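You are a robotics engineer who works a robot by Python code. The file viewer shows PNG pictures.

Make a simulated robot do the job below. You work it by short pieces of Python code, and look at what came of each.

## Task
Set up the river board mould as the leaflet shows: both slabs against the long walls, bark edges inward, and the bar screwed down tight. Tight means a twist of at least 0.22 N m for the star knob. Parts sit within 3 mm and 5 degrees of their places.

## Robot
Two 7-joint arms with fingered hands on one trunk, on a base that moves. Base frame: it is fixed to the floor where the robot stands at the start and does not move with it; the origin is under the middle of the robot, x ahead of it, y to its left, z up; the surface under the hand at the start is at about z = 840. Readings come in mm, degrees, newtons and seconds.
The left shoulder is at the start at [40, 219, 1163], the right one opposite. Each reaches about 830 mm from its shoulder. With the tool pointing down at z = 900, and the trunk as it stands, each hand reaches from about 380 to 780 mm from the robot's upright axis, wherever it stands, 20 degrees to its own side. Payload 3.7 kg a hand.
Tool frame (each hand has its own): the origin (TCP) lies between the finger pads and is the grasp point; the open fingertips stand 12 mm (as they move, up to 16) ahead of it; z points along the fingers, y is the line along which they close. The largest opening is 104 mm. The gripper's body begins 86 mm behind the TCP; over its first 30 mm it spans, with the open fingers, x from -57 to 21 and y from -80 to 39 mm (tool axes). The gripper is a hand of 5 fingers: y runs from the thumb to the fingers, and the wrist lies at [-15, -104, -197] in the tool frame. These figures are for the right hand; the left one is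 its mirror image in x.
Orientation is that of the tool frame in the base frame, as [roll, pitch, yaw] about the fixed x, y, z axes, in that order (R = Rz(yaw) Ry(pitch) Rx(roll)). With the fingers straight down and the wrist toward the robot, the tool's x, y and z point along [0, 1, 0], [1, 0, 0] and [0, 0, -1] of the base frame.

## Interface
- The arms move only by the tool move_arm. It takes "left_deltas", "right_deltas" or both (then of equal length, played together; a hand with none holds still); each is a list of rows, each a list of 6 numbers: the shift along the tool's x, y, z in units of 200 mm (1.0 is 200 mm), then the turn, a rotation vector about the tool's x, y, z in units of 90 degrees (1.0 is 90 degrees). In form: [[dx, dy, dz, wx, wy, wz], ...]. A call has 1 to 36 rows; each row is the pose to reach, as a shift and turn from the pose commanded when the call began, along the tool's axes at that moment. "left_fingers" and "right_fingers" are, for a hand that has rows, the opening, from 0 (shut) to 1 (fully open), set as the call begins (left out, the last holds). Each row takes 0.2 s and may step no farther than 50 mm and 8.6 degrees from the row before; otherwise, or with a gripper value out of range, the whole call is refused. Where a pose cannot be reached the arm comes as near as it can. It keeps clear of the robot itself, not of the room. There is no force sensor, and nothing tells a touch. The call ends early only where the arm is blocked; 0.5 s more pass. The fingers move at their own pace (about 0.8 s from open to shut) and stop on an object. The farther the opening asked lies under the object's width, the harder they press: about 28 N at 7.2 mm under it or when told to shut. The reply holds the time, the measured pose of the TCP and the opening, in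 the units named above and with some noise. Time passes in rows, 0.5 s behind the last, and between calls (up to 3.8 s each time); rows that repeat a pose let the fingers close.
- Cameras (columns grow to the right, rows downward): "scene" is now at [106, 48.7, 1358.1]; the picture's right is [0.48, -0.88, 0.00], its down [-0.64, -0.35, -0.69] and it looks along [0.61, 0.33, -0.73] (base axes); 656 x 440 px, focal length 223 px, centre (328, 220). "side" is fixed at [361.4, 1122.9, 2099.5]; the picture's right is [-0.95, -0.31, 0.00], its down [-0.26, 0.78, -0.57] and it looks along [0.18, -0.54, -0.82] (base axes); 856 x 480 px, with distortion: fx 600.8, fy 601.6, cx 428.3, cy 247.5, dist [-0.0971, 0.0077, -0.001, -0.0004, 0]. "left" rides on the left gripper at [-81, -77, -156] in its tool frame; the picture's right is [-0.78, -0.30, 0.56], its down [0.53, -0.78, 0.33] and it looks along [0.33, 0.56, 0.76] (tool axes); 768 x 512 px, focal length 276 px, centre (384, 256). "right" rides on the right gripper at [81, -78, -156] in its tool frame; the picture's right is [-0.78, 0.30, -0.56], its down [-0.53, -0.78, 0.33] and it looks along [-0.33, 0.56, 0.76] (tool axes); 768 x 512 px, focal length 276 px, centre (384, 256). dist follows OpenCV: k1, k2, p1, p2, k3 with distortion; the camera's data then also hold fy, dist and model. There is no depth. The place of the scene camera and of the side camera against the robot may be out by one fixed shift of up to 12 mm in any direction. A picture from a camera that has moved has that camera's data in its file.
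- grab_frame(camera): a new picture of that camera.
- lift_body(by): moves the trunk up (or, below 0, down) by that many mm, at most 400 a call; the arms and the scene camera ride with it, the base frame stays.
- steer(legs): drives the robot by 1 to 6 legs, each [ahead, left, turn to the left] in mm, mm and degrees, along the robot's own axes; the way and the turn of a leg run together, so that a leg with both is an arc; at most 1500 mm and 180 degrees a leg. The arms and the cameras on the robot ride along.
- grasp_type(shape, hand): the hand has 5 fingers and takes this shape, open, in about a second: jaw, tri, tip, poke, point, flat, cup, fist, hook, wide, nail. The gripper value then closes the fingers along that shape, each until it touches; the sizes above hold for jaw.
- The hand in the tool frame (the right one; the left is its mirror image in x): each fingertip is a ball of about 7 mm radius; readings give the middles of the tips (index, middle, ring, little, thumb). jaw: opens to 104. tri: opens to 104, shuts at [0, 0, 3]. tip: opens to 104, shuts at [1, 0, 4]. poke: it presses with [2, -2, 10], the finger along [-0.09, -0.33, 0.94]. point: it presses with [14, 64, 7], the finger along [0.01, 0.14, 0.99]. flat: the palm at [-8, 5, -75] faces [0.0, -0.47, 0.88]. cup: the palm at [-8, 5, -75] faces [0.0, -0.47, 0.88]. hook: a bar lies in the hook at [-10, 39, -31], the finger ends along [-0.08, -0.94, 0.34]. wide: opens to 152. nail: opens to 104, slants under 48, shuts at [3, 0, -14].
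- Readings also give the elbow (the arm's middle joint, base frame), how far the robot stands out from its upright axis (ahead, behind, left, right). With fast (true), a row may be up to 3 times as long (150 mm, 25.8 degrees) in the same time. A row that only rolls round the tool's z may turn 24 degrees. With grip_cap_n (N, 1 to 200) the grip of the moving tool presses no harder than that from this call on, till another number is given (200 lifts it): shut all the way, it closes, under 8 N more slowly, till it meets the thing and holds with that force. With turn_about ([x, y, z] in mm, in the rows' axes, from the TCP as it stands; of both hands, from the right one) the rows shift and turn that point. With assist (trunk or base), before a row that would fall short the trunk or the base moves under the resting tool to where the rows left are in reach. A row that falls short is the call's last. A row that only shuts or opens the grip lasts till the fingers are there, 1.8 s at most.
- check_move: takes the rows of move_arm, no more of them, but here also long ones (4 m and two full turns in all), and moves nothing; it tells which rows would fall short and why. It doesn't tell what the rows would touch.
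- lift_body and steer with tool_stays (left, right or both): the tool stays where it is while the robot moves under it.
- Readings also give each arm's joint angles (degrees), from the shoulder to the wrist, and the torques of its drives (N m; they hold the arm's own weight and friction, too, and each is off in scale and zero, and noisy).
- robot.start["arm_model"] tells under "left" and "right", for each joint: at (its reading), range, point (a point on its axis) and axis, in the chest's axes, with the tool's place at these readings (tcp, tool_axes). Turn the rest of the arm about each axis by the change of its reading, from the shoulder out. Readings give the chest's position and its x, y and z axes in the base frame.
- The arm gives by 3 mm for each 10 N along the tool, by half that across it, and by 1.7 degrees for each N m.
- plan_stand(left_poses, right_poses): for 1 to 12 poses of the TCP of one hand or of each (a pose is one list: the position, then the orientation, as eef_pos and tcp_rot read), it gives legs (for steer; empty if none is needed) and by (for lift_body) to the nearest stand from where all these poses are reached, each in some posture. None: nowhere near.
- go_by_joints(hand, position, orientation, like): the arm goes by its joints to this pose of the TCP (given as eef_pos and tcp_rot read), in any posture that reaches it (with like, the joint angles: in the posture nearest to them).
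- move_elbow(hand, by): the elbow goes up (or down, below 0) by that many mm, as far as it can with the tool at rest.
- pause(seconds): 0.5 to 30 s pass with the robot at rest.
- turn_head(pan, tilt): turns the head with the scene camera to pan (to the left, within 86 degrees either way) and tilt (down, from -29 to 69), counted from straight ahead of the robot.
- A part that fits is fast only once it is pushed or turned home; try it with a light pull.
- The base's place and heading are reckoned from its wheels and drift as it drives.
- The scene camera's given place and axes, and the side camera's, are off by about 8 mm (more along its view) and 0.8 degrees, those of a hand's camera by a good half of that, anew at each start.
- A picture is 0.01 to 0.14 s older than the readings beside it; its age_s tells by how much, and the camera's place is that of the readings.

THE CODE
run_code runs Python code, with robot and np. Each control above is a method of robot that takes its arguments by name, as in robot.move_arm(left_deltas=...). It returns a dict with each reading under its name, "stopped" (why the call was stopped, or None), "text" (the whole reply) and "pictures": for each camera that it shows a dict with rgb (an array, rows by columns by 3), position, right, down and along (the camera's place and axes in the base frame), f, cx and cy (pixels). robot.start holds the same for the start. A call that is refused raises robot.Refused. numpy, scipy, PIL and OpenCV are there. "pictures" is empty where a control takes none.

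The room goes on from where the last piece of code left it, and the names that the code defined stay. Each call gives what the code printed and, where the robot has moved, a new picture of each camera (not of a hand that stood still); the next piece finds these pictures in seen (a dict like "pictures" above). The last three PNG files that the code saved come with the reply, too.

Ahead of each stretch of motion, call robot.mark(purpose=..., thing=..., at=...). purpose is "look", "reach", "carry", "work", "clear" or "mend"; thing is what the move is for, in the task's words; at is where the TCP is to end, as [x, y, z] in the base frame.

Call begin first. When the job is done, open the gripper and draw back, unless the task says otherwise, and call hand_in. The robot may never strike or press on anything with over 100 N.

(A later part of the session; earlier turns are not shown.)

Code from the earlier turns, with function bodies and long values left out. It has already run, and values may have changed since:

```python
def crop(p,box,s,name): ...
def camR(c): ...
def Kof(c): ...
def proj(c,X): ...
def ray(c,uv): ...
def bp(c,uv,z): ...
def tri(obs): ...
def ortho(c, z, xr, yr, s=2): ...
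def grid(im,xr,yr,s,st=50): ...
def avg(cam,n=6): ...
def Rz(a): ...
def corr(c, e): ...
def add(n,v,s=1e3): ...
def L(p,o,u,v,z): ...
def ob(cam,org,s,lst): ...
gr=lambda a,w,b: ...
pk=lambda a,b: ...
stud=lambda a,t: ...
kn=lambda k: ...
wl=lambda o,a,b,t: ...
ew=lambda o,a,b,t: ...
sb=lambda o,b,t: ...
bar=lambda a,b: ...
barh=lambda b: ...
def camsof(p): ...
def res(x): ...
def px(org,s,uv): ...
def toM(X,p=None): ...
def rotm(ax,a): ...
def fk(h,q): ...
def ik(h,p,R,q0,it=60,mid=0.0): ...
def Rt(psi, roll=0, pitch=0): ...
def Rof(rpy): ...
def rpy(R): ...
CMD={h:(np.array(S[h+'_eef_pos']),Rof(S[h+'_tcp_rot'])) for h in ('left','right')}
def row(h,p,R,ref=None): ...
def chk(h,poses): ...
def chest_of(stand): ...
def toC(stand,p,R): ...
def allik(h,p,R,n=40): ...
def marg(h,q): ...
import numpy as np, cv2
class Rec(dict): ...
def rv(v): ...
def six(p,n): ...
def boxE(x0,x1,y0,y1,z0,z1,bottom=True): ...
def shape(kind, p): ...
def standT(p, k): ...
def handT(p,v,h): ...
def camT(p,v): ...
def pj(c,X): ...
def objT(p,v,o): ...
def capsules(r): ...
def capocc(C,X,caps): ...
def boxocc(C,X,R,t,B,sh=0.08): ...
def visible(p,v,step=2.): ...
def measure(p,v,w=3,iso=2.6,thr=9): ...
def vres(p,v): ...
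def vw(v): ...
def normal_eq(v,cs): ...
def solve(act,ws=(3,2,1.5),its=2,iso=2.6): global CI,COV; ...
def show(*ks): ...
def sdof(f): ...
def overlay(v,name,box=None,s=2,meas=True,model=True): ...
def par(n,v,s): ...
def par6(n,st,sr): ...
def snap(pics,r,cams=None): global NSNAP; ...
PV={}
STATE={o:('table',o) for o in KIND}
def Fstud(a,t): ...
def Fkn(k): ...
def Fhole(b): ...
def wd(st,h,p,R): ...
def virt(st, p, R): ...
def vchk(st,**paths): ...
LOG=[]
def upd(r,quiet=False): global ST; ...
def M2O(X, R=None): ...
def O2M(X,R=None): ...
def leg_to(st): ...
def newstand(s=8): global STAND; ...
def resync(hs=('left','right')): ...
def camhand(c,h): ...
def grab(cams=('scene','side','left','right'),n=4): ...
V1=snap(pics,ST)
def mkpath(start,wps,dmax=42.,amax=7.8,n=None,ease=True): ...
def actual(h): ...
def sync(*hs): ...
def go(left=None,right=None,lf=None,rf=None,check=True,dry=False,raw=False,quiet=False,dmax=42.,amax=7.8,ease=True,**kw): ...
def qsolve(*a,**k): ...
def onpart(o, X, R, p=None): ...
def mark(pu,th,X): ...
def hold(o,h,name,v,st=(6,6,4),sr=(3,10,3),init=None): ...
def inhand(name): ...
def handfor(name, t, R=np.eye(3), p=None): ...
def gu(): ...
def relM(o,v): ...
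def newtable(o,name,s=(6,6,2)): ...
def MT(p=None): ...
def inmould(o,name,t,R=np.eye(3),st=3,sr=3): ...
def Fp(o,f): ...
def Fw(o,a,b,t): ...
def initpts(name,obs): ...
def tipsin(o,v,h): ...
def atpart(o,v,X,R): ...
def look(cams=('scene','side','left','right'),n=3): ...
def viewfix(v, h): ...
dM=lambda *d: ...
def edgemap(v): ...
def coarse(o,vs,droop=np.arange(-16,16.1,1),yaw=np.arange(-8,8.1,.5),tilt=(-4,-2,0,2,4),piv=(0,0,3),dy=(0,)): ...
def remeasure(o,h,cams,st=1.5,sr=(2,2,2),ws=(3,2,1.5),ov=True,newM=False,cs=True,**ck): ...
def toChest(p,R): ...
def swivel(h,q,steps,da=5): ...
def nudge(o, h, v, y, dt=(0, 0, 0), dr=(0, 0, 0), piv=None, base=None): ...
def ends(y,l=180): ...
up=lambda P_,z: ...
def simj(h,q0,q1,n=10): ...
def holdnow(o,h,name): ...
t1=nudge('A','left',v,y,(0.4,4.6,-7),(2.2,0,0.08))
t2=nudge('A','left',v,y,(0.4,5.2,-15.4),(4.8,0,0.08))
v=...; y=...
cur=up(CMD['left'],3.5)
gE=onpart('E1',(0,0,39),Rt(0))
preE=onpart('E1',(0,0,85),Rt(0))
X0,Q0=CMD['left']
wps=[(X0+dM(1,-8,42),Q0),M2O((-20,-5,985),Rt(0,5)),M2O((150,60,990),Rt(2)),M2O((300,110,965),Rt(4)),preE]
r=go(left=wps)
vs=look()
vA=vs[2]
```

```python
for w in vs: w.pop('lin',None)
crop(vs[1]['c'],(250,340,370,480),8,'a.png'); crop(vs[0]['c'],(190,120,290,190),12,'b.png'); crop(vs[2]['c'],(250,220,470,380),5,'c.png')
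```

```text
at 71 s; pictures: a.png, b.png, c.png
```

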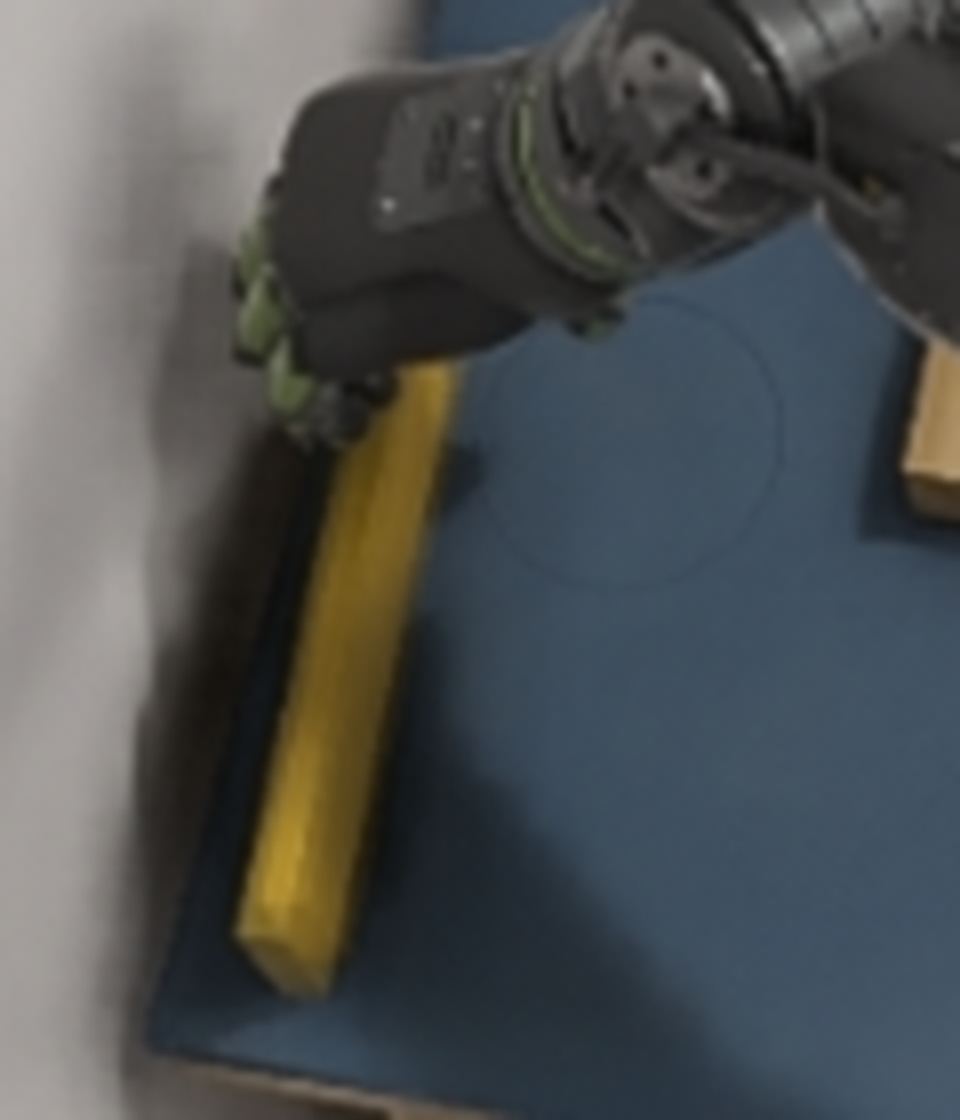

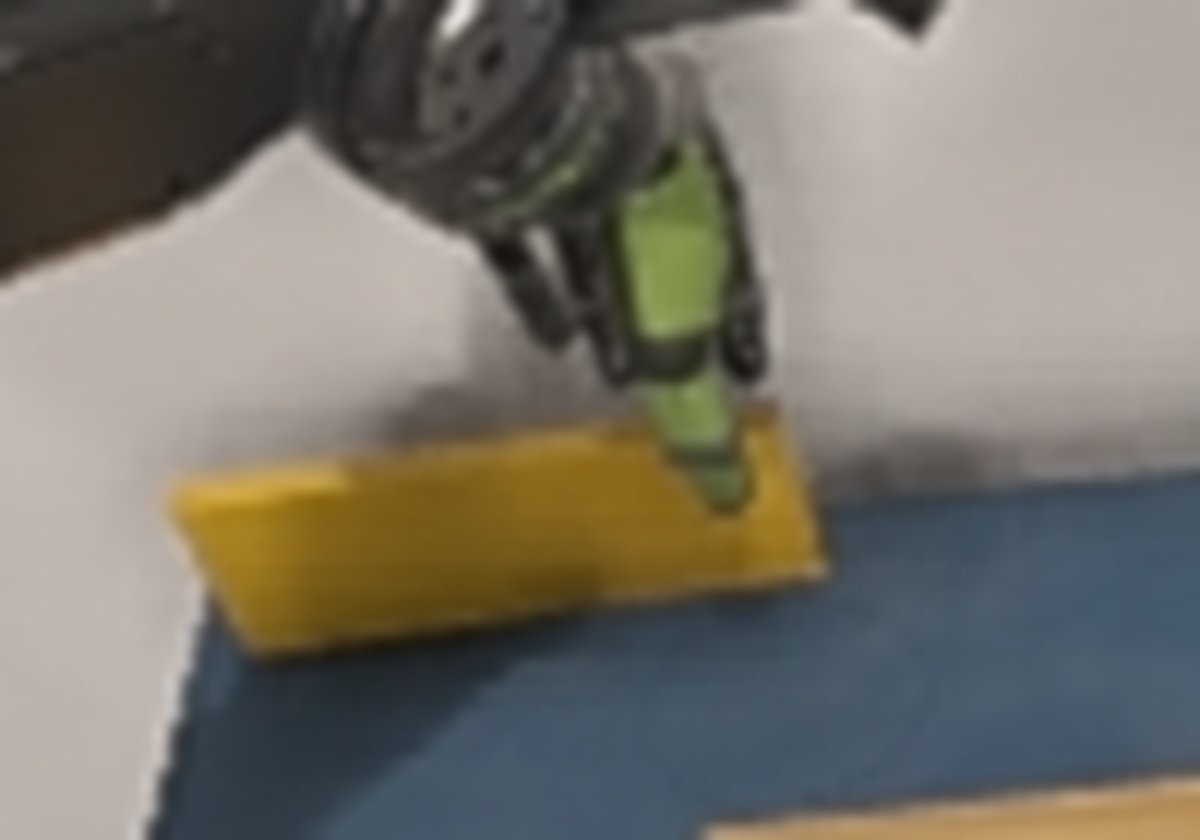

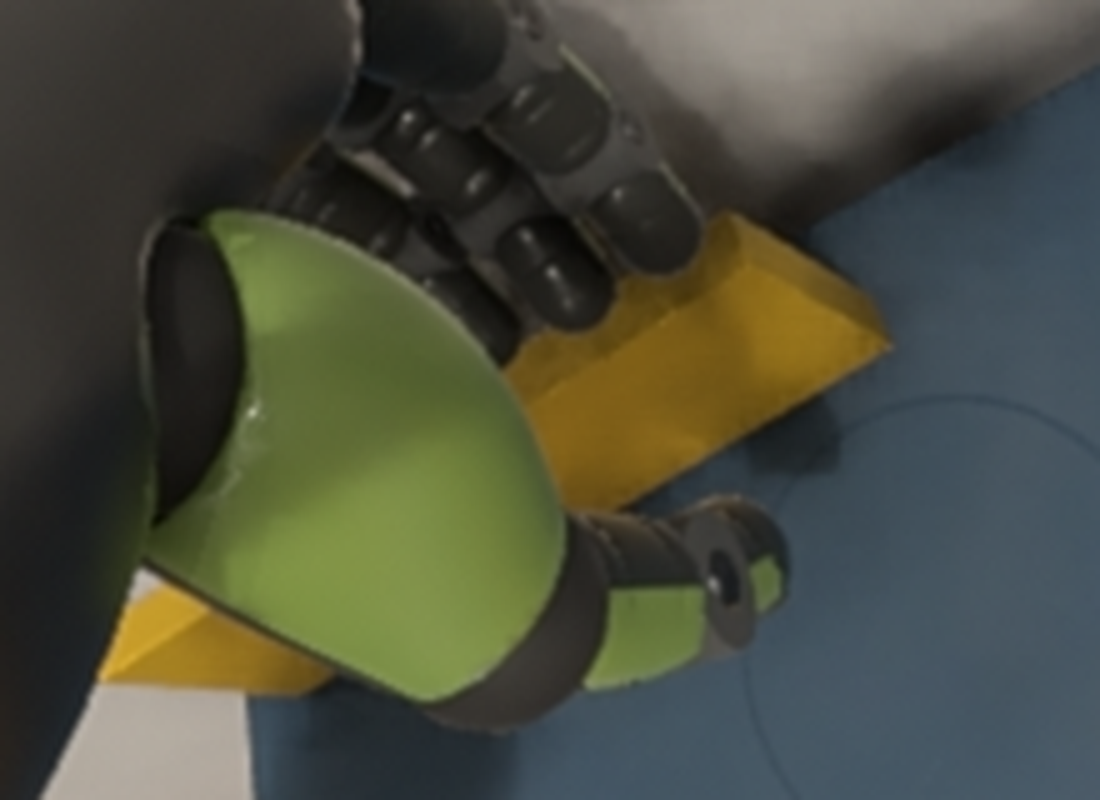

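```python
newtable('E1','E1b',(80,80,20))
for w in vs: w['state']=dict(STATE)
def Fe(o,a,b,t): return Fp(o,lambda p:(a*p['et']/2,b*p['el']/2,t*p['eh']))
initpts('E1b',[(vs[1],px((250,340),8,a),F) for a,F in [((234,935),Fe('E1',1,1,1)),((285,996),Fe('E1',1,1,0)),((329,998),Fe('E1',-1,1,0))]]+
 [(vs[0],px((190,120),12,a),F) for a,F in [((245,660),Fe('E1',-1,1,0)),((830,572),Fe('E1',-1,-1,0))]]+
 [(vs[2],px((250,220),5,a),F) for a,F in [((892,346),Fe('E1',-1,-1,0)),((735,211),Fe('E1',1,-1,1)),((98,683),Fe('E1',-1,1,1))]])
solve(vs,ws=(3,2,1.5)); y=relM('E1',vs[2])
def WM(X): Rm,tm=MT(); return (np.array(X)-tm)@Rm
cl=camT(PV,vs[2])
for uv in [(412.5,265),(470,233),(600,160),(760,72)]: print('table back edge',WM(bp(cl,uv,PV['zt'])))
cs_=camT(PV,vs[1]); print('corner',WM(bp(cs_,px((250,340),8,(147,1048)),PV['zt'])))
overlay(vs[2],'c.png',(250,120,650,380),3,meas=False)
# floor line of the room wall, seen past the table's left end
for w,uvs in ((V1[2],[(470,305),(430,335),(400,352)]),(V1[3],[(5,167),(50,186)])):
    c=camT(PV,w); print([WM(bp(c,uv,0)) for uv in uvs],[WM(bp(c,uv,80)) for uv in uvs])
crop(V1[2]['c'],(330,270,530,430),5,'a.png'); crop(V1[3]['c'],(0,130,120,240),8,'b.png')
```

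```text
init [762.  826.2  13.1] res [ 0.5 -0.1 -0.3 -0.6 -0.3 -0.3  0.7 -0.4 -0.1  0.3  0.6  0.2 -1.  -0.  -0.1  0.1]
  view 92 scene 880 med|r| 0.11 {'A': '113:0.12', 'B': '126:0.14', 'BAR': '7:0.13', 'E1': '24:0.17', 'E2': '64:0.10', 'M': '238:0.09', 'O': '140:0.11', 'W': '168:0.13'}
  view 93 side 611 med|r| 0.08 {'A': '44:0.11', 'B': '46:0.07', 'BAR': '49:0.04', 'E1': '87:0.11', 'E2': '21:0.07', 'M': '188:0.07', 'O': '94:0.09', 'W': '82:0.11'}
  view 94 left 291 med|r| 0.08 {'E1': '79:0.12', 'O': '212:0.08'}
  view 95 right 1075 med|r| 0.11 {'A': '141:0.12', 'B': '206:0.11', 'BAR': '13:0.10', 'E2': '11:0.03', 'M': '265:0.11', 'O': '219:0.10', 'W': '220:0.13'}
E1 in mould: [371.52, 191.93, 0.0, 0.0, 0.0, 3.26] sd [0.26, 0.3, 0.0, 0.0, 0.0, 0.18]
table back edge [403.3 113.5 841.9]
table back edge [402.5  47.  841.9]
table back edge [401.5 -68.7 841.9]
table back edge [ 399.5 -167.4  841.9]
corner [403.8 296.7 841.9]
[array([448.9, 450.7,   0. ]), array([448.4, 706.2,   0. ]), array([471.7, 899.9,   0. ])] [array([420.9, 439.8,  80. ]), array([420.4, 680.1,  80. ]), array([442.3, 862.2,  80. ])]
[array([460.4, 839.9,   0. ]), array([456.3, 722. ,   0. ])] [array([430.2, 792.8,  80. ]), array([426.3, 682. ,  80. ])]
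at 71 s; pictures: c.png, a.png, b.png
```

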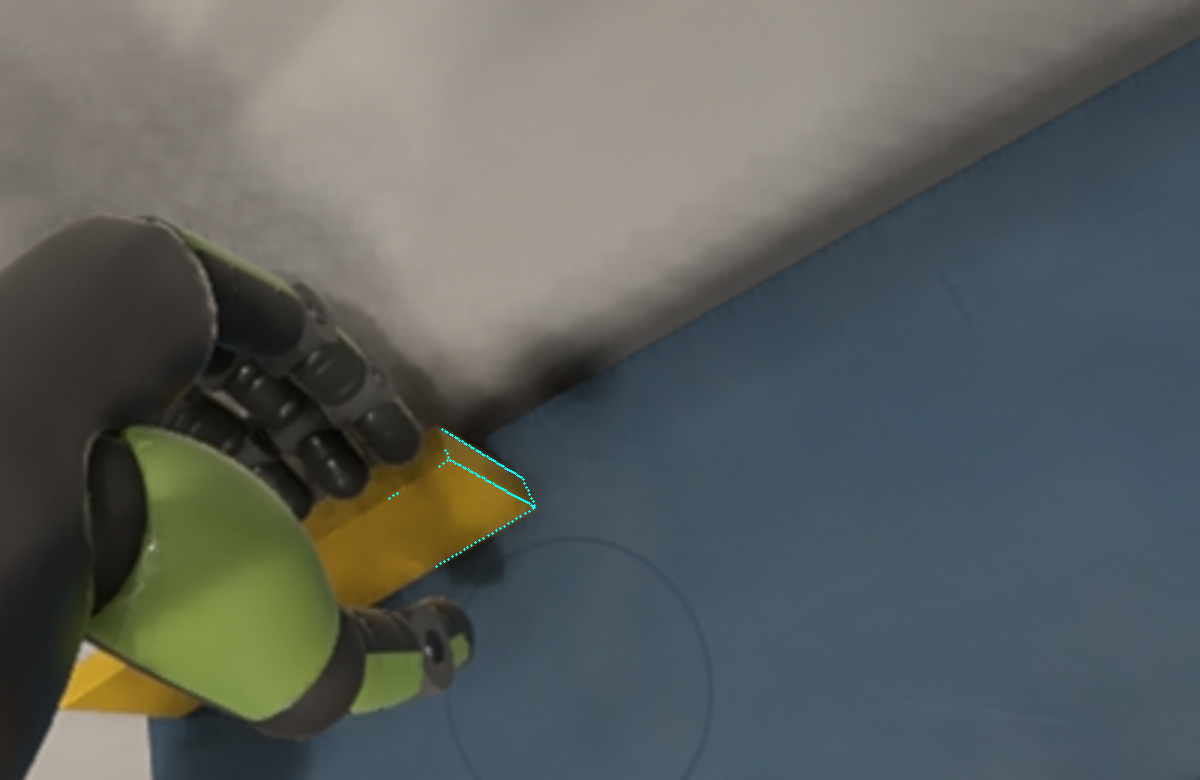

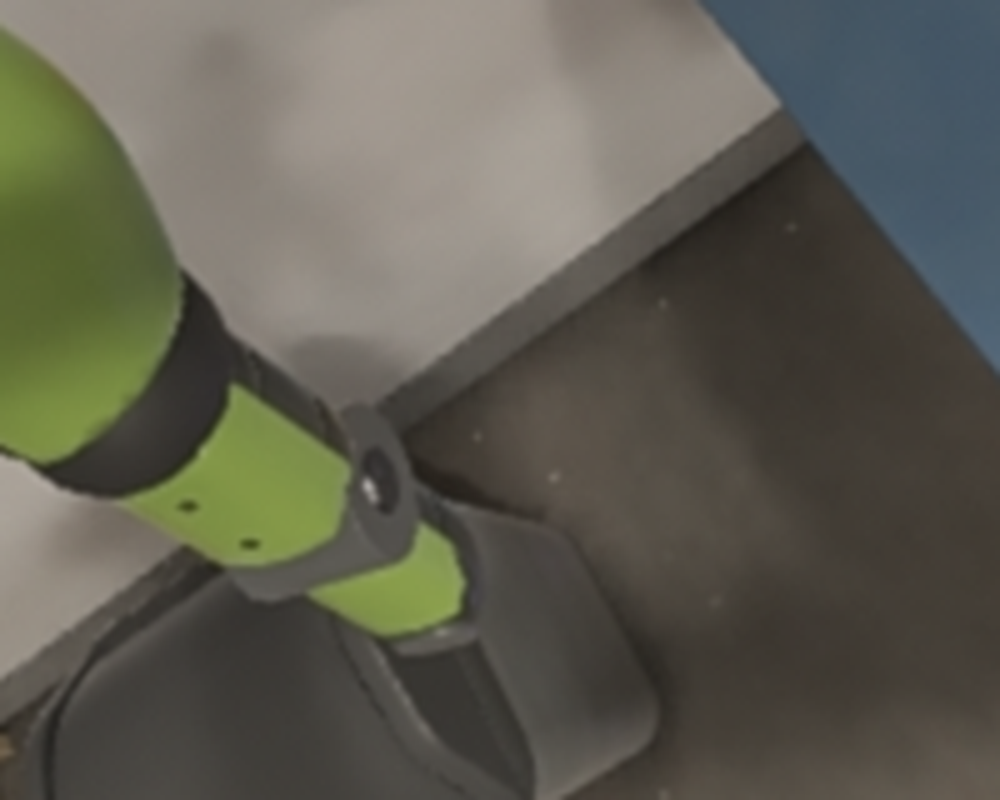

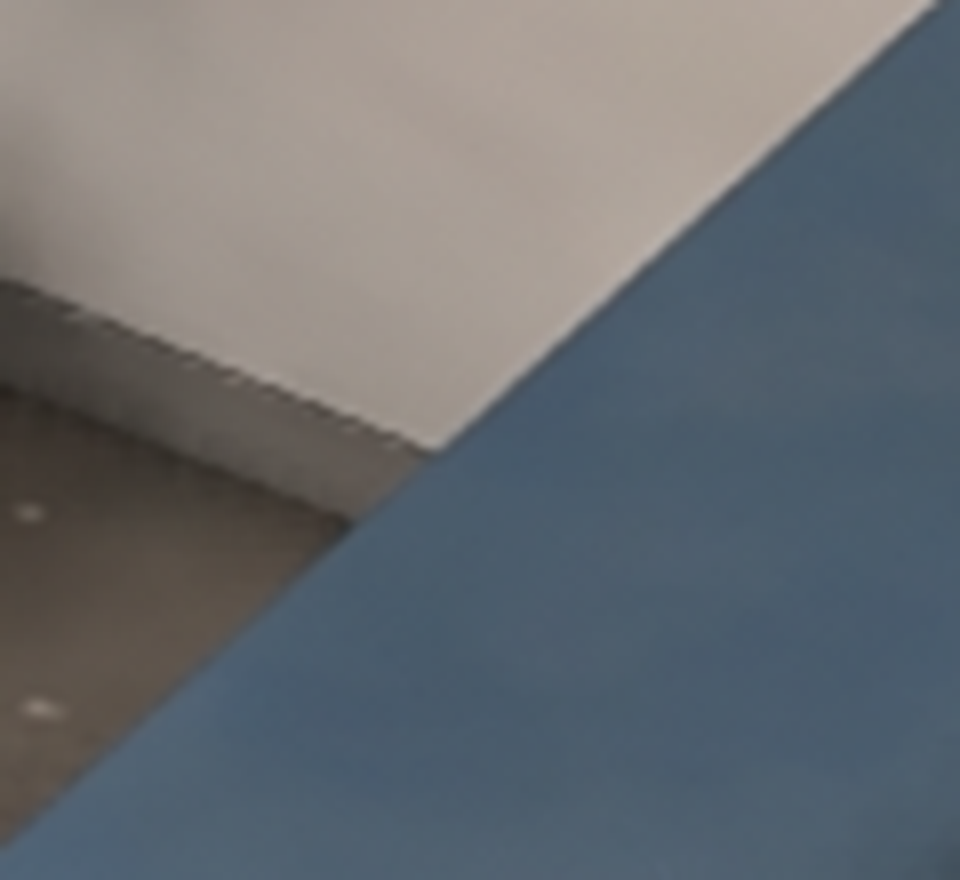

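```python
for w,lo,hi in ((V1[2],[(491,298),(412,355.6)],[(486,290.6),(408,349)]),(V1[3],[(0,177.9),(43.75,195.25)],[(0,164.5),(55,187)])):
    c=camT(PV,w); print([WM(bp(c,uv,0)) for uv in lo]); 
    for z in (80,100): print('   top',z,[WM(bp(c,uv,z)) for uv in hi])
c=camT(PV,vs[0]); 
# outer extent of the fingers, from the side camera: outermost pixel of the left hand now
cs_=camT(PV,vs[1]); X,Q=actual('left')
for uv,x in ((px((250,340),8,(232,290)),11),(px((250,340),8,(236,350)),27)):
    d=ray(cs_,uv)[0]; Rh,th=handT(PV,vs[1],'left'); o=Rh.T@(cs_['position']-th); d=Rh.T@d; print([o+d*(z-o[2])/d[2] for z in (-30,-45,-60)])
g2=atpart('E1',vs[2],(0,0,39),Rt(0))
for pit in (0,5,-5,-8):
    P_=atpart('E1',vs[2],(0,0,39),Rt(0,0,pit)); print(pit,P_[1][:,2],chk('left',[up(P_,45),P_]))
```

```text
[array([415.8, 351.5,   0. ]), array([418.5, 847.7,   0. ])]
   top 80 [array([429.8, 342.8,  80. ]), array([430.1, 815.9,  80. ])]
   top 100 [array([422.7, 341.7, 100. ]), array([423. , 807.2, 100. ])]
[array([418.9, 825.9,   0. ]), array([416.7, 714.9,   0. ])]
   top 80 [array([431.8, 805.2,  80. ]), array([429.5, 671.1,  80. ])]
   top 100 [array([424.2, 793.2, 100. ]), array([421.9, 661.3, 100. ])]
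[array([ 16.2,  59.5, -30. ]), array([ 21.9,  55. , -45. ]), array([ 27.6,  50.6, -60. ])]
[array([ 32.,  55., -30.]), array([ 37.5,  50.7, -45. ]), array([ 43. ,  46.3, -60. ])]
0 [ 0.  0. -1.] left hand would fall short: row 2 (row 2: the arm is stretched; short by 10.0 mm and 0.0 degrees; another posture of the arm reaches the last pose; with assist the robot looks for a place from which the rows are in reach)
5 [-0.1 -0.  -1. ] left hand would fall short: row 1, 2 (row 1: the arm is stretched; short by 14.0 mm and 1.0 degrees; the last pose is in reach with the trunk moved by -150.0 mm; with assist the robot looks for a place from which the rows are in reach)
-5 [ 0.1  0.  -1. ] every row is in reach
-8 [ 0.1  0.  -1. ] every row is in reach
at 71 s; pictures: scene, side
```

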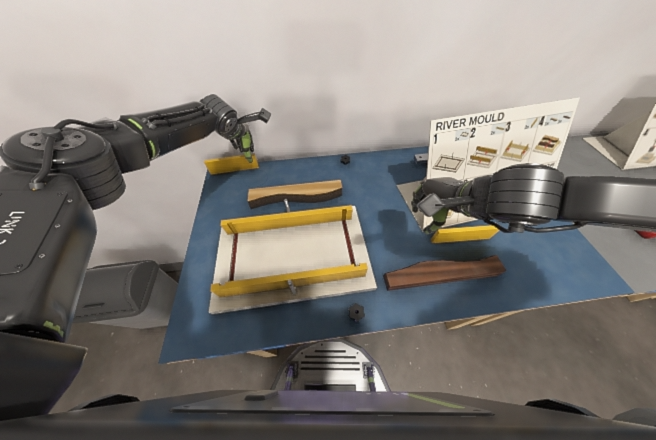

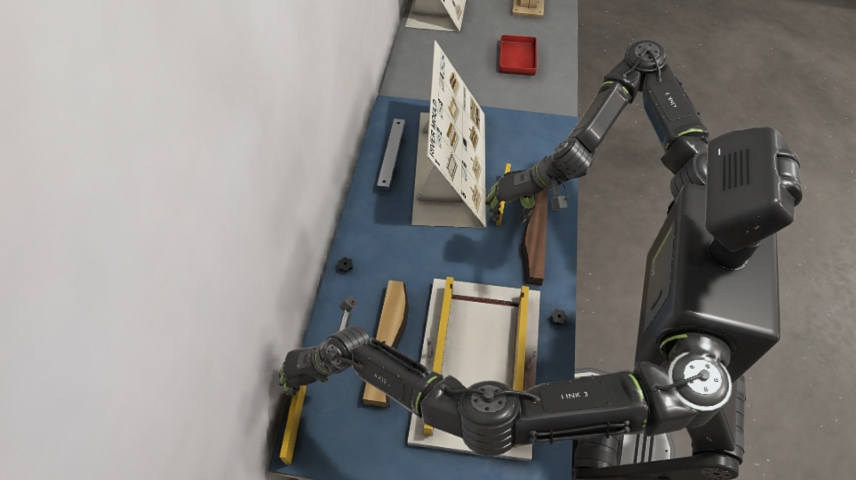

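```python
sync('left'); fx=viewfix(vs[2],'left')
gE=fx(atpart('E1',vs[2],(-1,0,39),Rt(0,0,-7))); preE=fx(atpart('E1',vs[2],(-2.5,0,72),Rt(0,0,-7)))
mark('reach','end wall',gE[0])
r=go(left=[preE],lf=0.26,dmax=30)
vs=look(); solve(vs,ws=(3,2,1.5)); tipsin('E1',vs[2],'left')
```

```text
t 72.3 stopped None
left 5 rows; at M [367.1 191.2 915.9] off cmd (M axes) [-2.25, -0.66, 1.9] [-0.06, 0.01, -0.11] open 24.5 q [83.1, 31.8, -108.1, 43.6, 72.2, -32.6, 42.3] tau [18.41, 0.94, 2.94, -2.13, -0.89, 1.0, 0.08]
  view 96 scene 868 med|r| 0.11 {'A': '110:0.12', 'B': '120:0.12', 'BAR': '9:0.08', 'E1': '24:0.14', 'E2': '57:0.11', 'M': '237:0.09', 'O': '140:0.09', 'W': '171:0.14'}
  view 97 side 624 med|r| 0.07 {'A': '56:0.10', 'B': '60:0.08', 'BAR': '49:0.03', 'E1': '36:0.09', 'E2': '20:0.06', 'M': '182:0.07', 'O': '142:0.07', 'W': '79:0.11'}
  view 98 left 217 med|r| 0.06 {'E1': '196:0.06', 'O': '21:0.07'}
  view 99 right 1063 med|r| 0.11 {'A': '125:0.15', 'B': '204:0.10', 'BAR': '13:0.20', 'E2': '12:0.03', 'M': '265:0.11', 'O': '220:0.11', 'W': '224:0.11'}
  TCP [-4.7  0.5 73.4]  index [16.  -5.4 71.4]  middle [13.5 11.8 72.4]  ring [15.3 27.9 76.1]  little [16.2 42.3 88. ]  thumb [-25.8   0.4  67.7]
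  tool turn in part frame [ 0. -0. -7.]
at 72 s; pictures: scene, left, side
```

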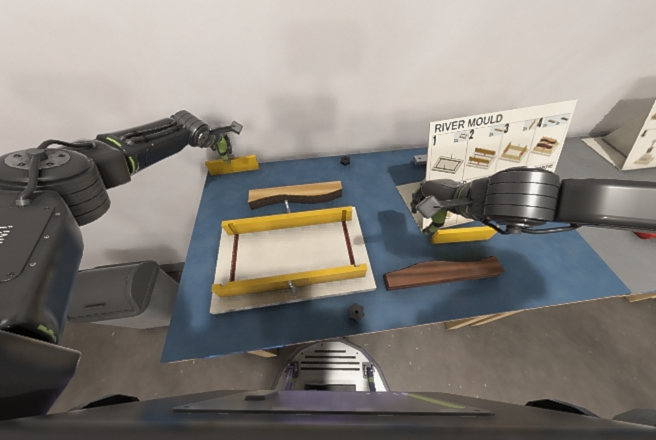

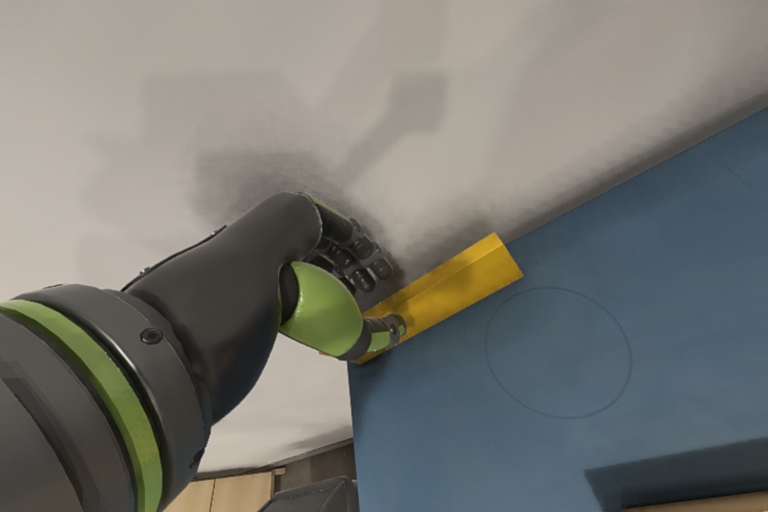

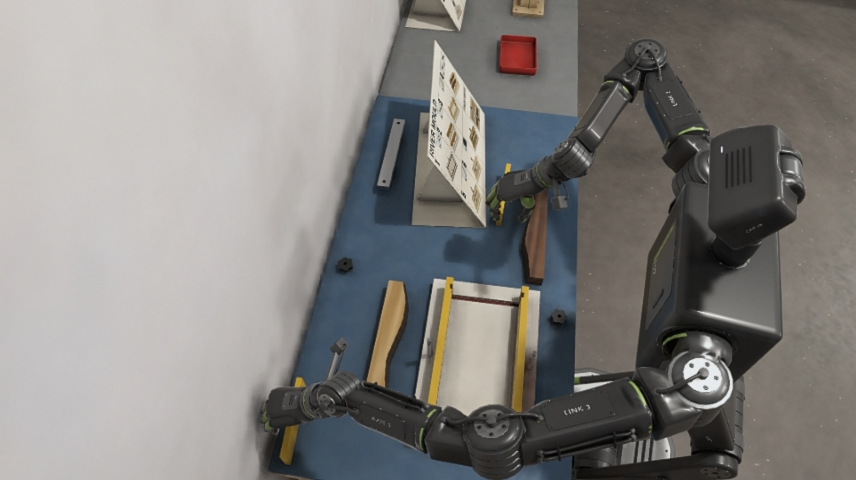

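```python
def gravfeat(h,q):
    P_,R_,pts,axs=fk(h,q); g=np.array([0,0,1.]); W=pts[5]
    return np.array([[axs[i]@np.cross(R_[:,k],g) for k in range(3)] for i in range(7)]),axs,pts,P_
for h in ('left',):
    seenq=set()
    for L_ in LOG:
        if h+'_joint angles' not in L_: continue
        q=tuple(np.round(np.array(L_[h+'_joint angles'])/2)); 
        if q in seenq: continue
        seenq.add(q); F,axs,pts,P_=gravfeat(h,L_[h+'_joint angles']); m=F@np.array([0,.6,.8])
        print(L_['time_s'],np.round(m[4:],2).tolist(),L_[h+'_joint torques'][4:],'ratio',np.round(np.array(L_[h+'_joint torques'][4:6])/m[4:6],2).tolist())
crop(vs[1]['c'],(235,365,345,470),9,'a.png'); crop(vs[2]['c'],(200,130,480,330),4,'b.png')
```

```text
3.7 [-0.17, 0.57, -0.0] [-0.26, 0.71, 0.06] ratio [1.49, 1.24]
22.7 [-0.18, 0.57, -0.0] [-0.35, 0.69, 0.03] ratio [1.97, 1.21]
28.9 [-0.18, 0.57, -0.0] [-0.37, 0.76, 0.02] ratio [2.11, 1.32]
30.2 [-0.17, 0.57, -0.0] [-0.42, 0.66, 0.03] ratio [2.41, 1.15]
54.0 [-0.5, 0.23, -0.0] [-0.94, 0.32, 0.03] ratio [1.89, 1.4]
55.5 [-0.46, 0.23, -0.0] [-0.95, 0.38, 0.03] ratio [2.08, 1.65]
56.8 [-0.43, 0.22, -0.0] [-0.85, 0.3, 0.05] ratio [2.0, 1.35]
60.1 [-0.48, 0.22, -0.0] [-1.04, 0.46, -0.05] ratio [2.15, 2.12]
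63.0 [-0.36, -0.49, -0.0] [-0.76, -0.46, -0.03] ratio [2.12, 0.93]
64.3 [-0.36, -0.5, -0.0] [-0.89, -0.47, 0.03] ratio [2.49, 0.94]
66.2 [-0.3, -0.56, -0.0] [-0.03, -0.27, -0.04] ratio [0.1, 0.48]
70.7 [-0.31, 0.4, -0.0] [-0.71, 0.58, 0.06] ratio [2.27, 1.44]
72.3 [-0.25, 0.51, -0.0] [-0.89, 1.0, 0.08] ratio [3.51, 1.95]
at 72 s; pictures: a.png, b.png
```

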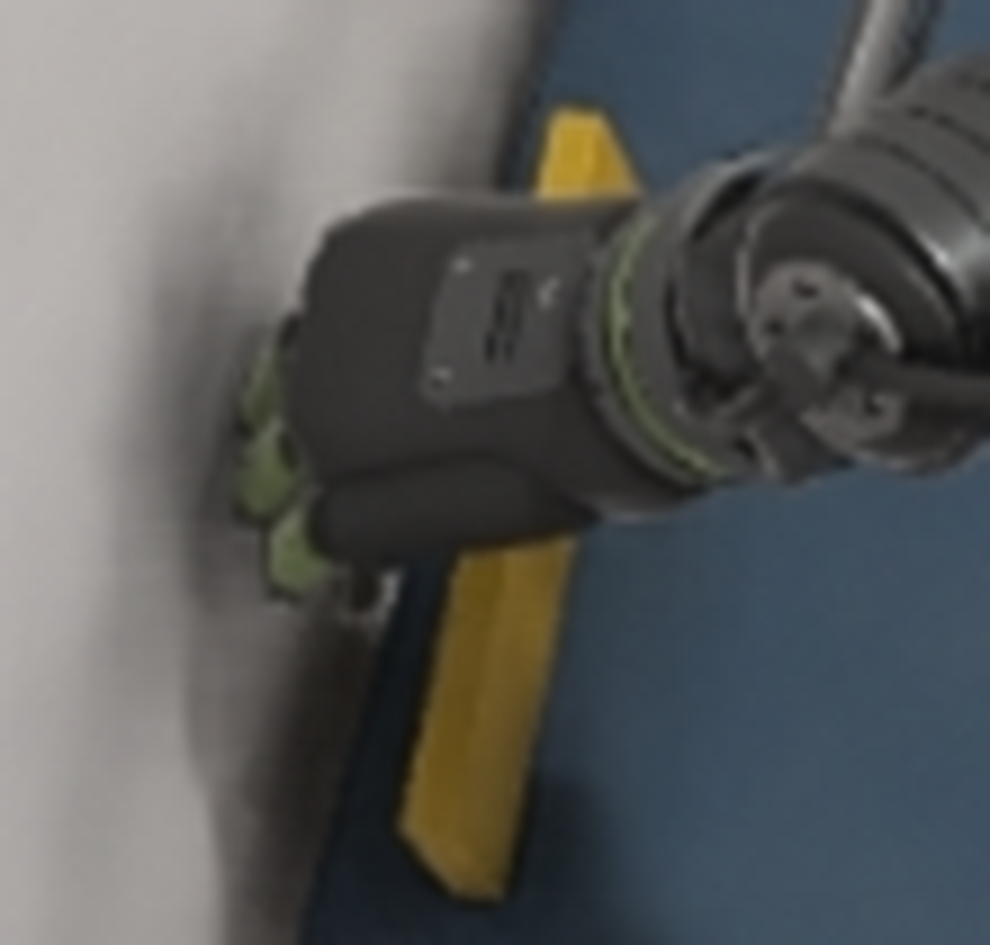

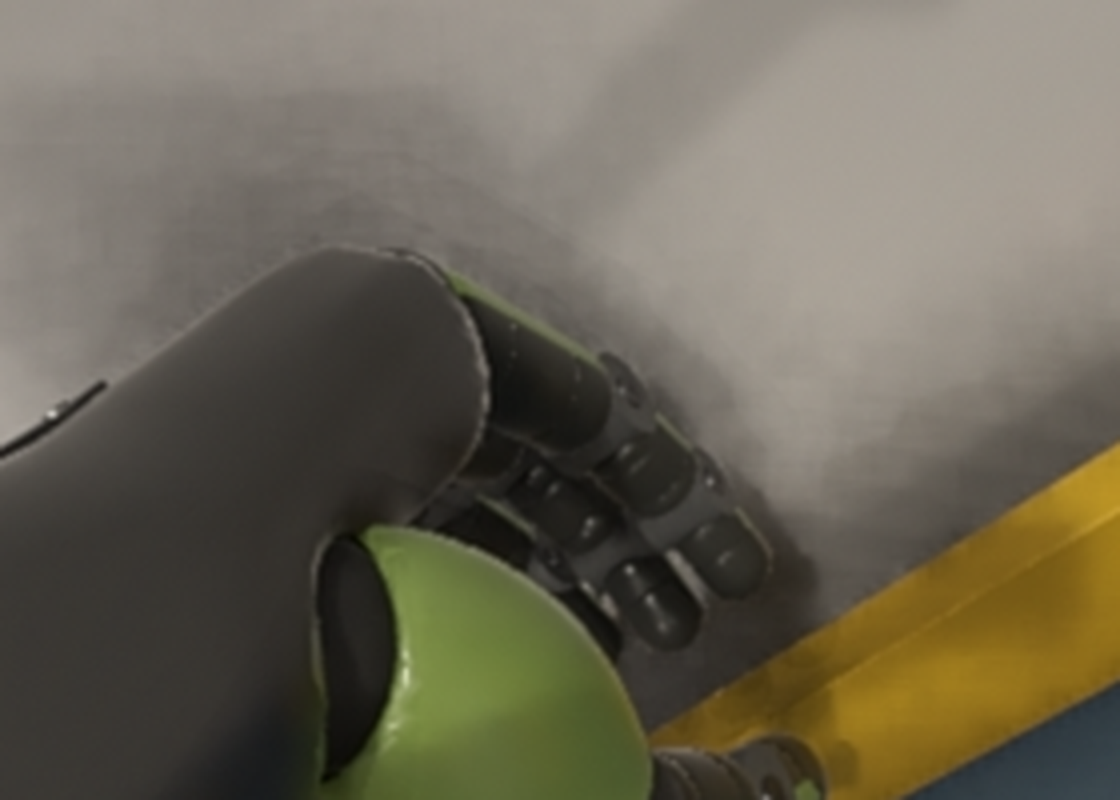

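```python
fx=viewfix(vs[2],'left')
w1=fx(atpart('E1',vs[2],(-5.5,0,66),Rt(0,0,-13))); gE=fx(atpart('E1',vs[2],(-4.5,0,39),Rt(0,0,-13)))
r=go(left=[w1,gE],dmax=12,amax=4); print(r['left_fingertips'])
vs=look(); solve(vs,ws=(3,2,1.5)); tipsin('E1',vs[2],'left')
F,axs,pts,P_=gravfeat('left',r['left_joint angles']); print(F@np.array([0,.6,.8]))
```

```text
t 74.4 stopped None
left 6 rows; at M [366.2 189.5 884.4] off cmd (M axes) [-1.02, -1.2, 2.89] [-0.2, 0.14, -0.03] open 25.2 q [81.2, 33.0, -113.2, 48.6, 53.6, -25.7, 64.5] tau [17.83, 1.08, 3.1, -1.17, -0.63, 0.37, 0.03]
[[-5.9, 20.3, 4.5], [11.4, 19.9, 4.3], [27.4, 20.2, -0.3], [41.8, 22.5, -12.0], [-0.1, -21.7, 3.1]]
  view 100 scene 877 med|r| 0.11 {'A': '114:0.13', 'B': '124:0.12', 'BAR': '9:0.11', 'E1': '20:0.10', 'E2': '64:0.10', 'M': '238:0.09', 'O': '140:0.09', 'W': '168:0.12'}
  view 101 side 652 med|r| 0.07 {'A': '58:0.11', 'B': '63:0.07', 'BAR': '49:0.03', 'E1': '42:0.06', 'E2': '22:0.07', 'M': '188:0.07', 'O': '152:0.07', 'W': '78:0.12'}
  view 102 left 230 med|r| 0.11 {'E1': '230:0.11'}
  view 103 right 1079 med|r| 0.11 {'A': '144:0.11', 'B': '206:0.11', 'BAR': '12:0.05', 'E2': '12:0.04', 'M': '264:0.11', 'O': '220:0.09', 'W': '221:0.12'}
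  TCP [-5.9 -2.2 41.7]  index [14.9 -8.1 41.9]  middle [14.4  9.2 41.9]  ring [13.7 25.2 46.4]  little [13.4 39.6 58.3]  thumb [-26.4  -2.3  33.9]
  tool turn in part frame [ -0.   -0.2 -12.8]
[ 0.7  0.   0.3 -0.3 -0.3  0.3 -0. ]
at 74 s; pictures: scene, left, side
```

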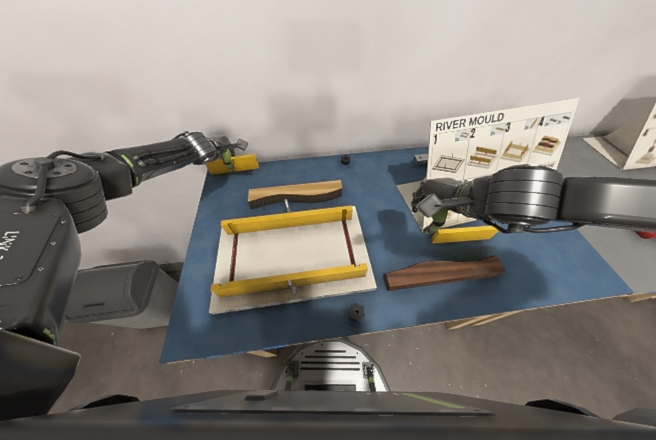

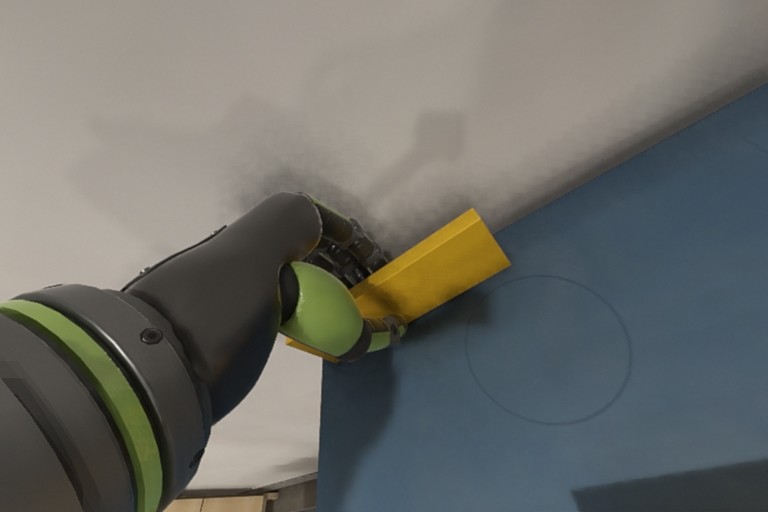

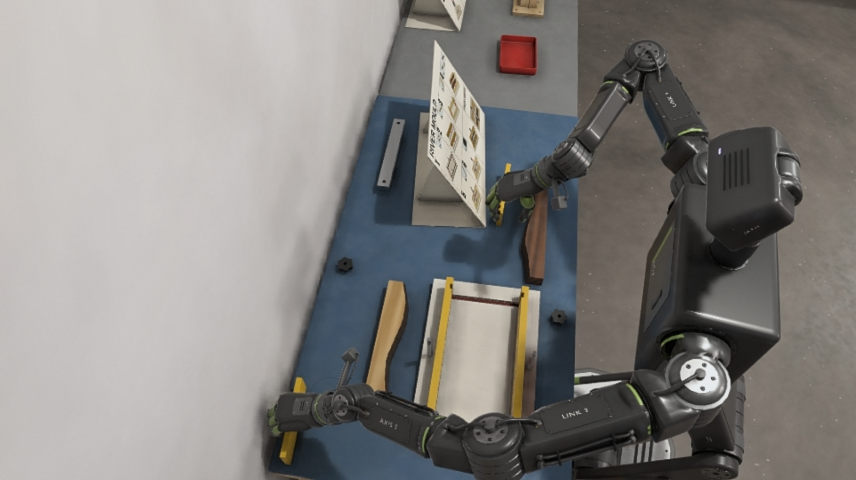

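```python
c0=CMD['left']; g=(c0[0]+dM(1.5,2,-2),c0[1])
r=go(left=[g,g,g],raw=True,lf=0.047); print(r['left_fingertips'])
holdnow('E1','left','gE0')
nv=(PV['ni']+PV['no'])/2
mark('carry','end wall',M2O((0,nv,PV['zt']+13.6+40)))
r=go(left=[(g[0]+dM(-6,0,25),g[1]),M2O((300,185,975),Rt(-12,0,-10)),M2O((170,170,990),Rt(-55,0,-6)),M2O((30,158,985),Rt(-90,0,-4)),M2O((0,156,973),Rt(-94,0,-3))],dmax=40); print(r['left_fingertips'])
v,y=remeasure('E1','left',('scene','side','left','right'),droop=np.arange(-6,6.1,1.5),yaw=np.arange(-8,2.1,1),tilt=np.arange(-15,3,1.5),dy=(-7,-5.5,-4,-2.5),ws=(4,3,2,1.5),st=2,sr=3); print(nv)
```

```text
t 75.5 stopped None
left 3 rows; at M [365.9 192.8 881.9] off cmd (M axes) [-2.82, 0.08, 2.41] [-0.19, 0.37, 0.05] open 10.1 q [80.9, 32.8, -113.2, 47.8, 54.3, -25.2, 63.7] tau [17.92, 0.67, 3.12, -1.45, -0.62, 0.52, 0.05]
[[-1.8, 11.7, 3.2], [10.9, 10.3, 2.9], [26.7, 7.7, -1.1], [41.9, 9.5, -11.5], [-0.8, -9.1, 2.0]]
t 79.8 stopped None
left 16 rows; at M [ -0.8 155.8 973.6] off cmd (M axes) [-0.76, -0.24, 0.59] [0.19, -0.25, -0.13] open 7.4 q [88.7, 77.8, -100.9, 113.7, 120.4, -55.7, -63.6] tau [8.01, -0.63, 4.97, 0.8, 0.69, 0.48, 0.05]
[[-5.6, 9.7, 4.4], [10.9, 10.3, 2.9], [28.2, 8.3, 0.1], [42.2, 7.7, -12.1], [-0.4, -12.2, 3.3]]
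  coarse: droop 0.0 yaw -4.0 tilt -10.5 dy -5.5
  view 104 scene 881 med|r| 0.10 {'A': '123:0.14', 'B': '114:0.10', 'BAR': '9:0.10', 'E1': '52:0.08', 'E2': '64:0.11', 'M': '210:0.09', 'O': '140:0.09', 'W': '169:0.12'}
  view 105 side 800 med|r| 0.08 {'A': '69:0.10', 'B': '86:0.07', 'BAR': '49:0.03', 'E1': '31:0.20', 'E2': '33:0.13', 'M': '244:0.08', 'O': '211:0.08', 'W': '77:0.12'}
  view 106 left 1751 med|r| 0.13 {'A': '267:0.23', 'B': '115:0.11', 'BAR': '109:0.11', 'E1': '229:0.21', 'E2': '94:0.07', 'M': '792:0.14', 'O': '18:0.11', 'W': '127:0.08'}
  view 107 right 1089 med|r| 0.10 {'A': '151:0.12', 'B': '210:0.10', 'BAR': '9:0.12', 'E2': '15:0.03', 'M': '262:0.11', 'O': '220:0.09', 'W': '222:0.11'}
E1 in mould: [1.0, 154.54, 91.78, -0.89, -0.9, -0.05] sd [0.23, 0.15, 0.29, 0.16, 0.23, 0.09]
  TCP [-0.1 -0.5 40.9]  index [ 9.4 -6.8 36.9]  middle [11.1  9.6 38.2]  ring [10.2 27.1 40.7]  little [10.2 41.3 52.7]  thumb [-12.1  -0.1  37.2]
  tool turn in part frame [-4.  -0.8 -2. ]
155.95566754921026
at 80 s; pictures: scene, left, side, b.png
```

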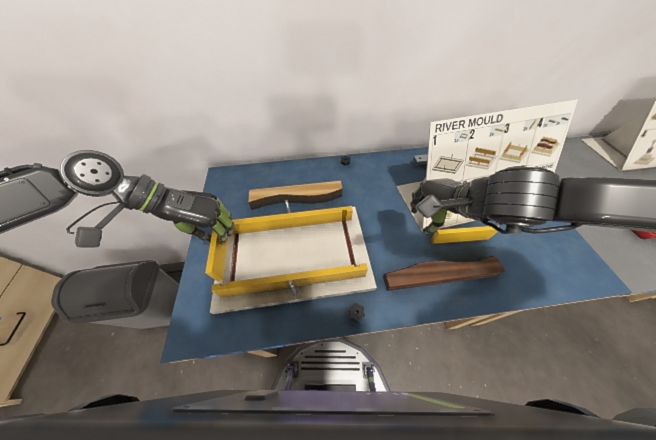

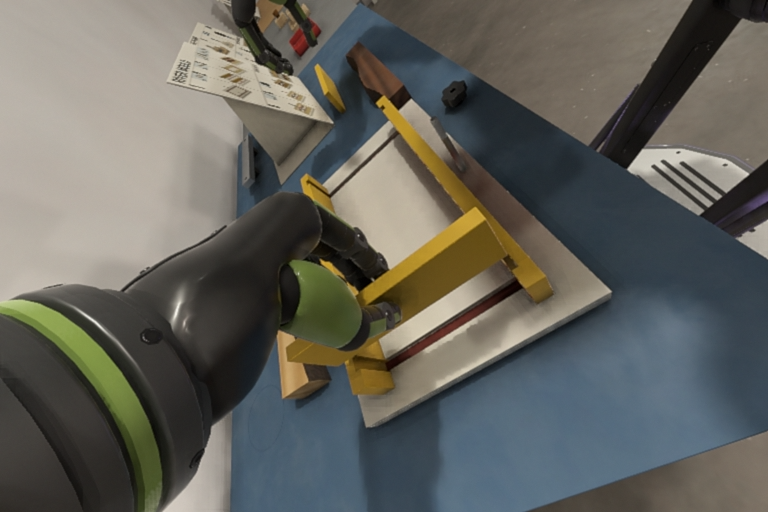

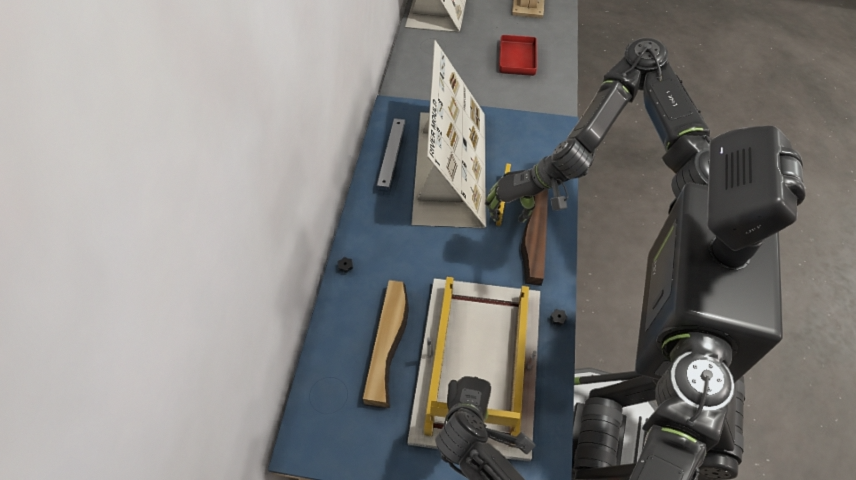

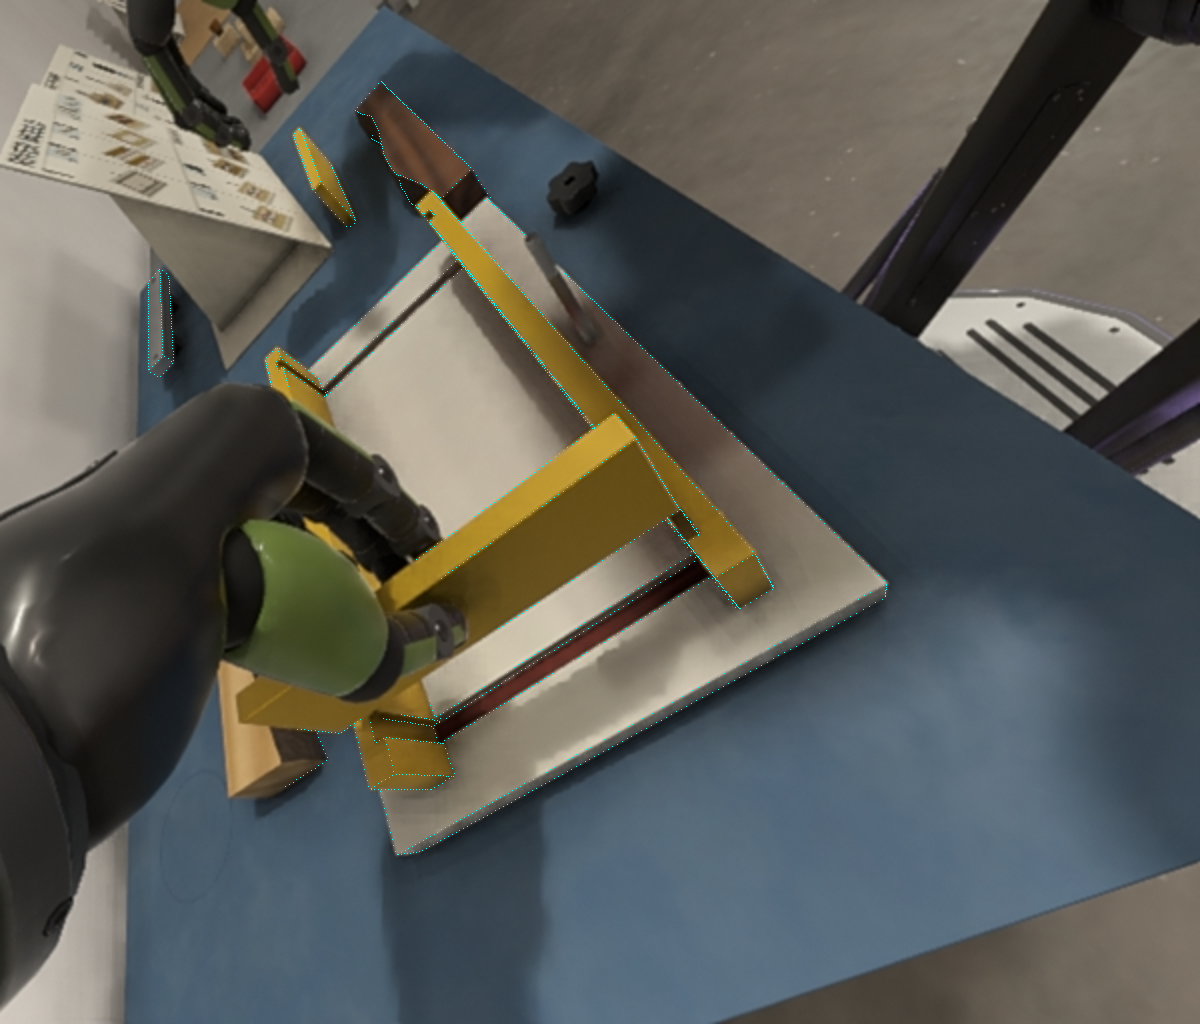

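```python
yA=relM('A',v); yB=relM('B',v)
def notch(o,v,s):
    def f(p):
        Rm,tm=objT(p,v,'M'); sg=1 if o=='A' else -1
        return Rm.T@(Fp(o,lambda p:(p['wt']/2-p['nd'],s*sg*(p['ni']+p['no'])/2,p['wh']))(p,v)-tm)
    return sdof(f)
nA,nB=notch('A',v,1),notch('B',v,1); print(nA,nB)
cN=(nA[0]+nB[0])/2; yawN=np.degrees(np.arctan2(nB[0][1]-nA[0][1],nB[0][0]-nA[0][0])); print(cN,yawN,PV['el'],PV['et'],PV['no']-PV['ni'])
t=nudge('E1','left',v,y,(cN[0]-y[0],cN[1]-y[1],cN[2]+4-y[2]),(-y[3],-y[4],yawN-y[5]))
r=go(left=[t],dmax=9)
v,y=remeasure('E1','left',('scene','side','left','right'),cs=False,ws=(3,2,1.5)); print(notch('A',v,1),notch('B',v,1))
overlay(v,'a.png',(440,210,580,310),9,meas=False)
```

```text
A in mould: [-88.47, 0.25, 13.67, -0.18, 1.04, -0.02] sd [0.08, 0.09, 0.25, 0.07, 0.07, 0.02]
B in mould: [88.35, 0.49, 13.89, 0.04, -0.28, -0.13] sd [0.09, 0.04, 0.07, 0.02, 0.1, 0.02]
(array([-85.5, 156.4,  68.5]), array([0.1, 0.1, 0.4])) (array([ 86.6, 156.4,  69.4]), array([0.1, 0.1, 0.1]))
[  0.5 156.4  68.9] 0.008254832845718414 170.37677780118455 11.747642198812592 13.30271005320617
t 80.8 stopped None
left 4 rows; at M [ -0.1 155.1 954.8] off cmd (M axes) [-0.31, -2.02, 0.64] [-0.12, -0.24, -0.18] open 7.4 q [86.4, 76.5, -101.7, 112.2, 119.8, -54.4, -64.6] tau [8.22, -0.11, 4.87, 0.82, 0.86, 0.44, -0.02]
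  view 108 scene 875 med|r| 0.11 {'A': '120:0.14', 'B': '114:0.13', 'BAR': '9:0.09', 'E1': '48:0.07', 'E2': '65:0.11', 'M': '210:0.10', 'O': '140:0.09', 'W': '169:0.13'}
  view 109 side 810 med|r| 0.08 {'A': '73:0.11', 'B': '90:0.07', 'BAR': '49:0.03', 'E1': '29:0.15', 'E2': '34:0.14', 'M': '247:0.08', 'O': '211:0.08', 'W': '77:0.12'}
  view 110 left 1793 med|r| 0.11 {'A': '287:0.28', 'B': '126:0.13', 'BAR': '112:0.18', 'E1': '213:0.17', 'E2': '97:0.07', 'M': '821:0.08', 'O': '8:0.18', 'W': '129:0.06'}
  view 111 right 1096 med|r| 0.11 {'A': '157:0.13', 'B': '210:0.10', 'BAR': '9:0.14', 'E2': '16:0.03', 'M': '262:0.12', 'O': '220:0.09', 'W': '222:0.11'}
E1 in mould: [1.11, 155.58, 72.76, -0.33, 0.06, -0.03] sd [0.25, 0.15, 0.3, 0.16, 0.25, 0.11]
  TCP [ 0.1 -0.5 41. ]  index [ 9.5 -6.8 37. ]  middle [11.2  9.6 38.3]  ring [10.4 27.  40.8]  little [10.4 41.2 52.8]  thumb [-12.   -0.1  37.3]
  tool turn in part frame [-4.1 -0.7 -2. ]
(array([-85.5, 156.4,  68.5]), array([0.1, 0.1, 0.3])) (array([ 86.6, 156.4,  69.3]), array([0.1, 0.1, 0.1]))
at 81 s; pictures: scene, left, side, b.png, a.png
```

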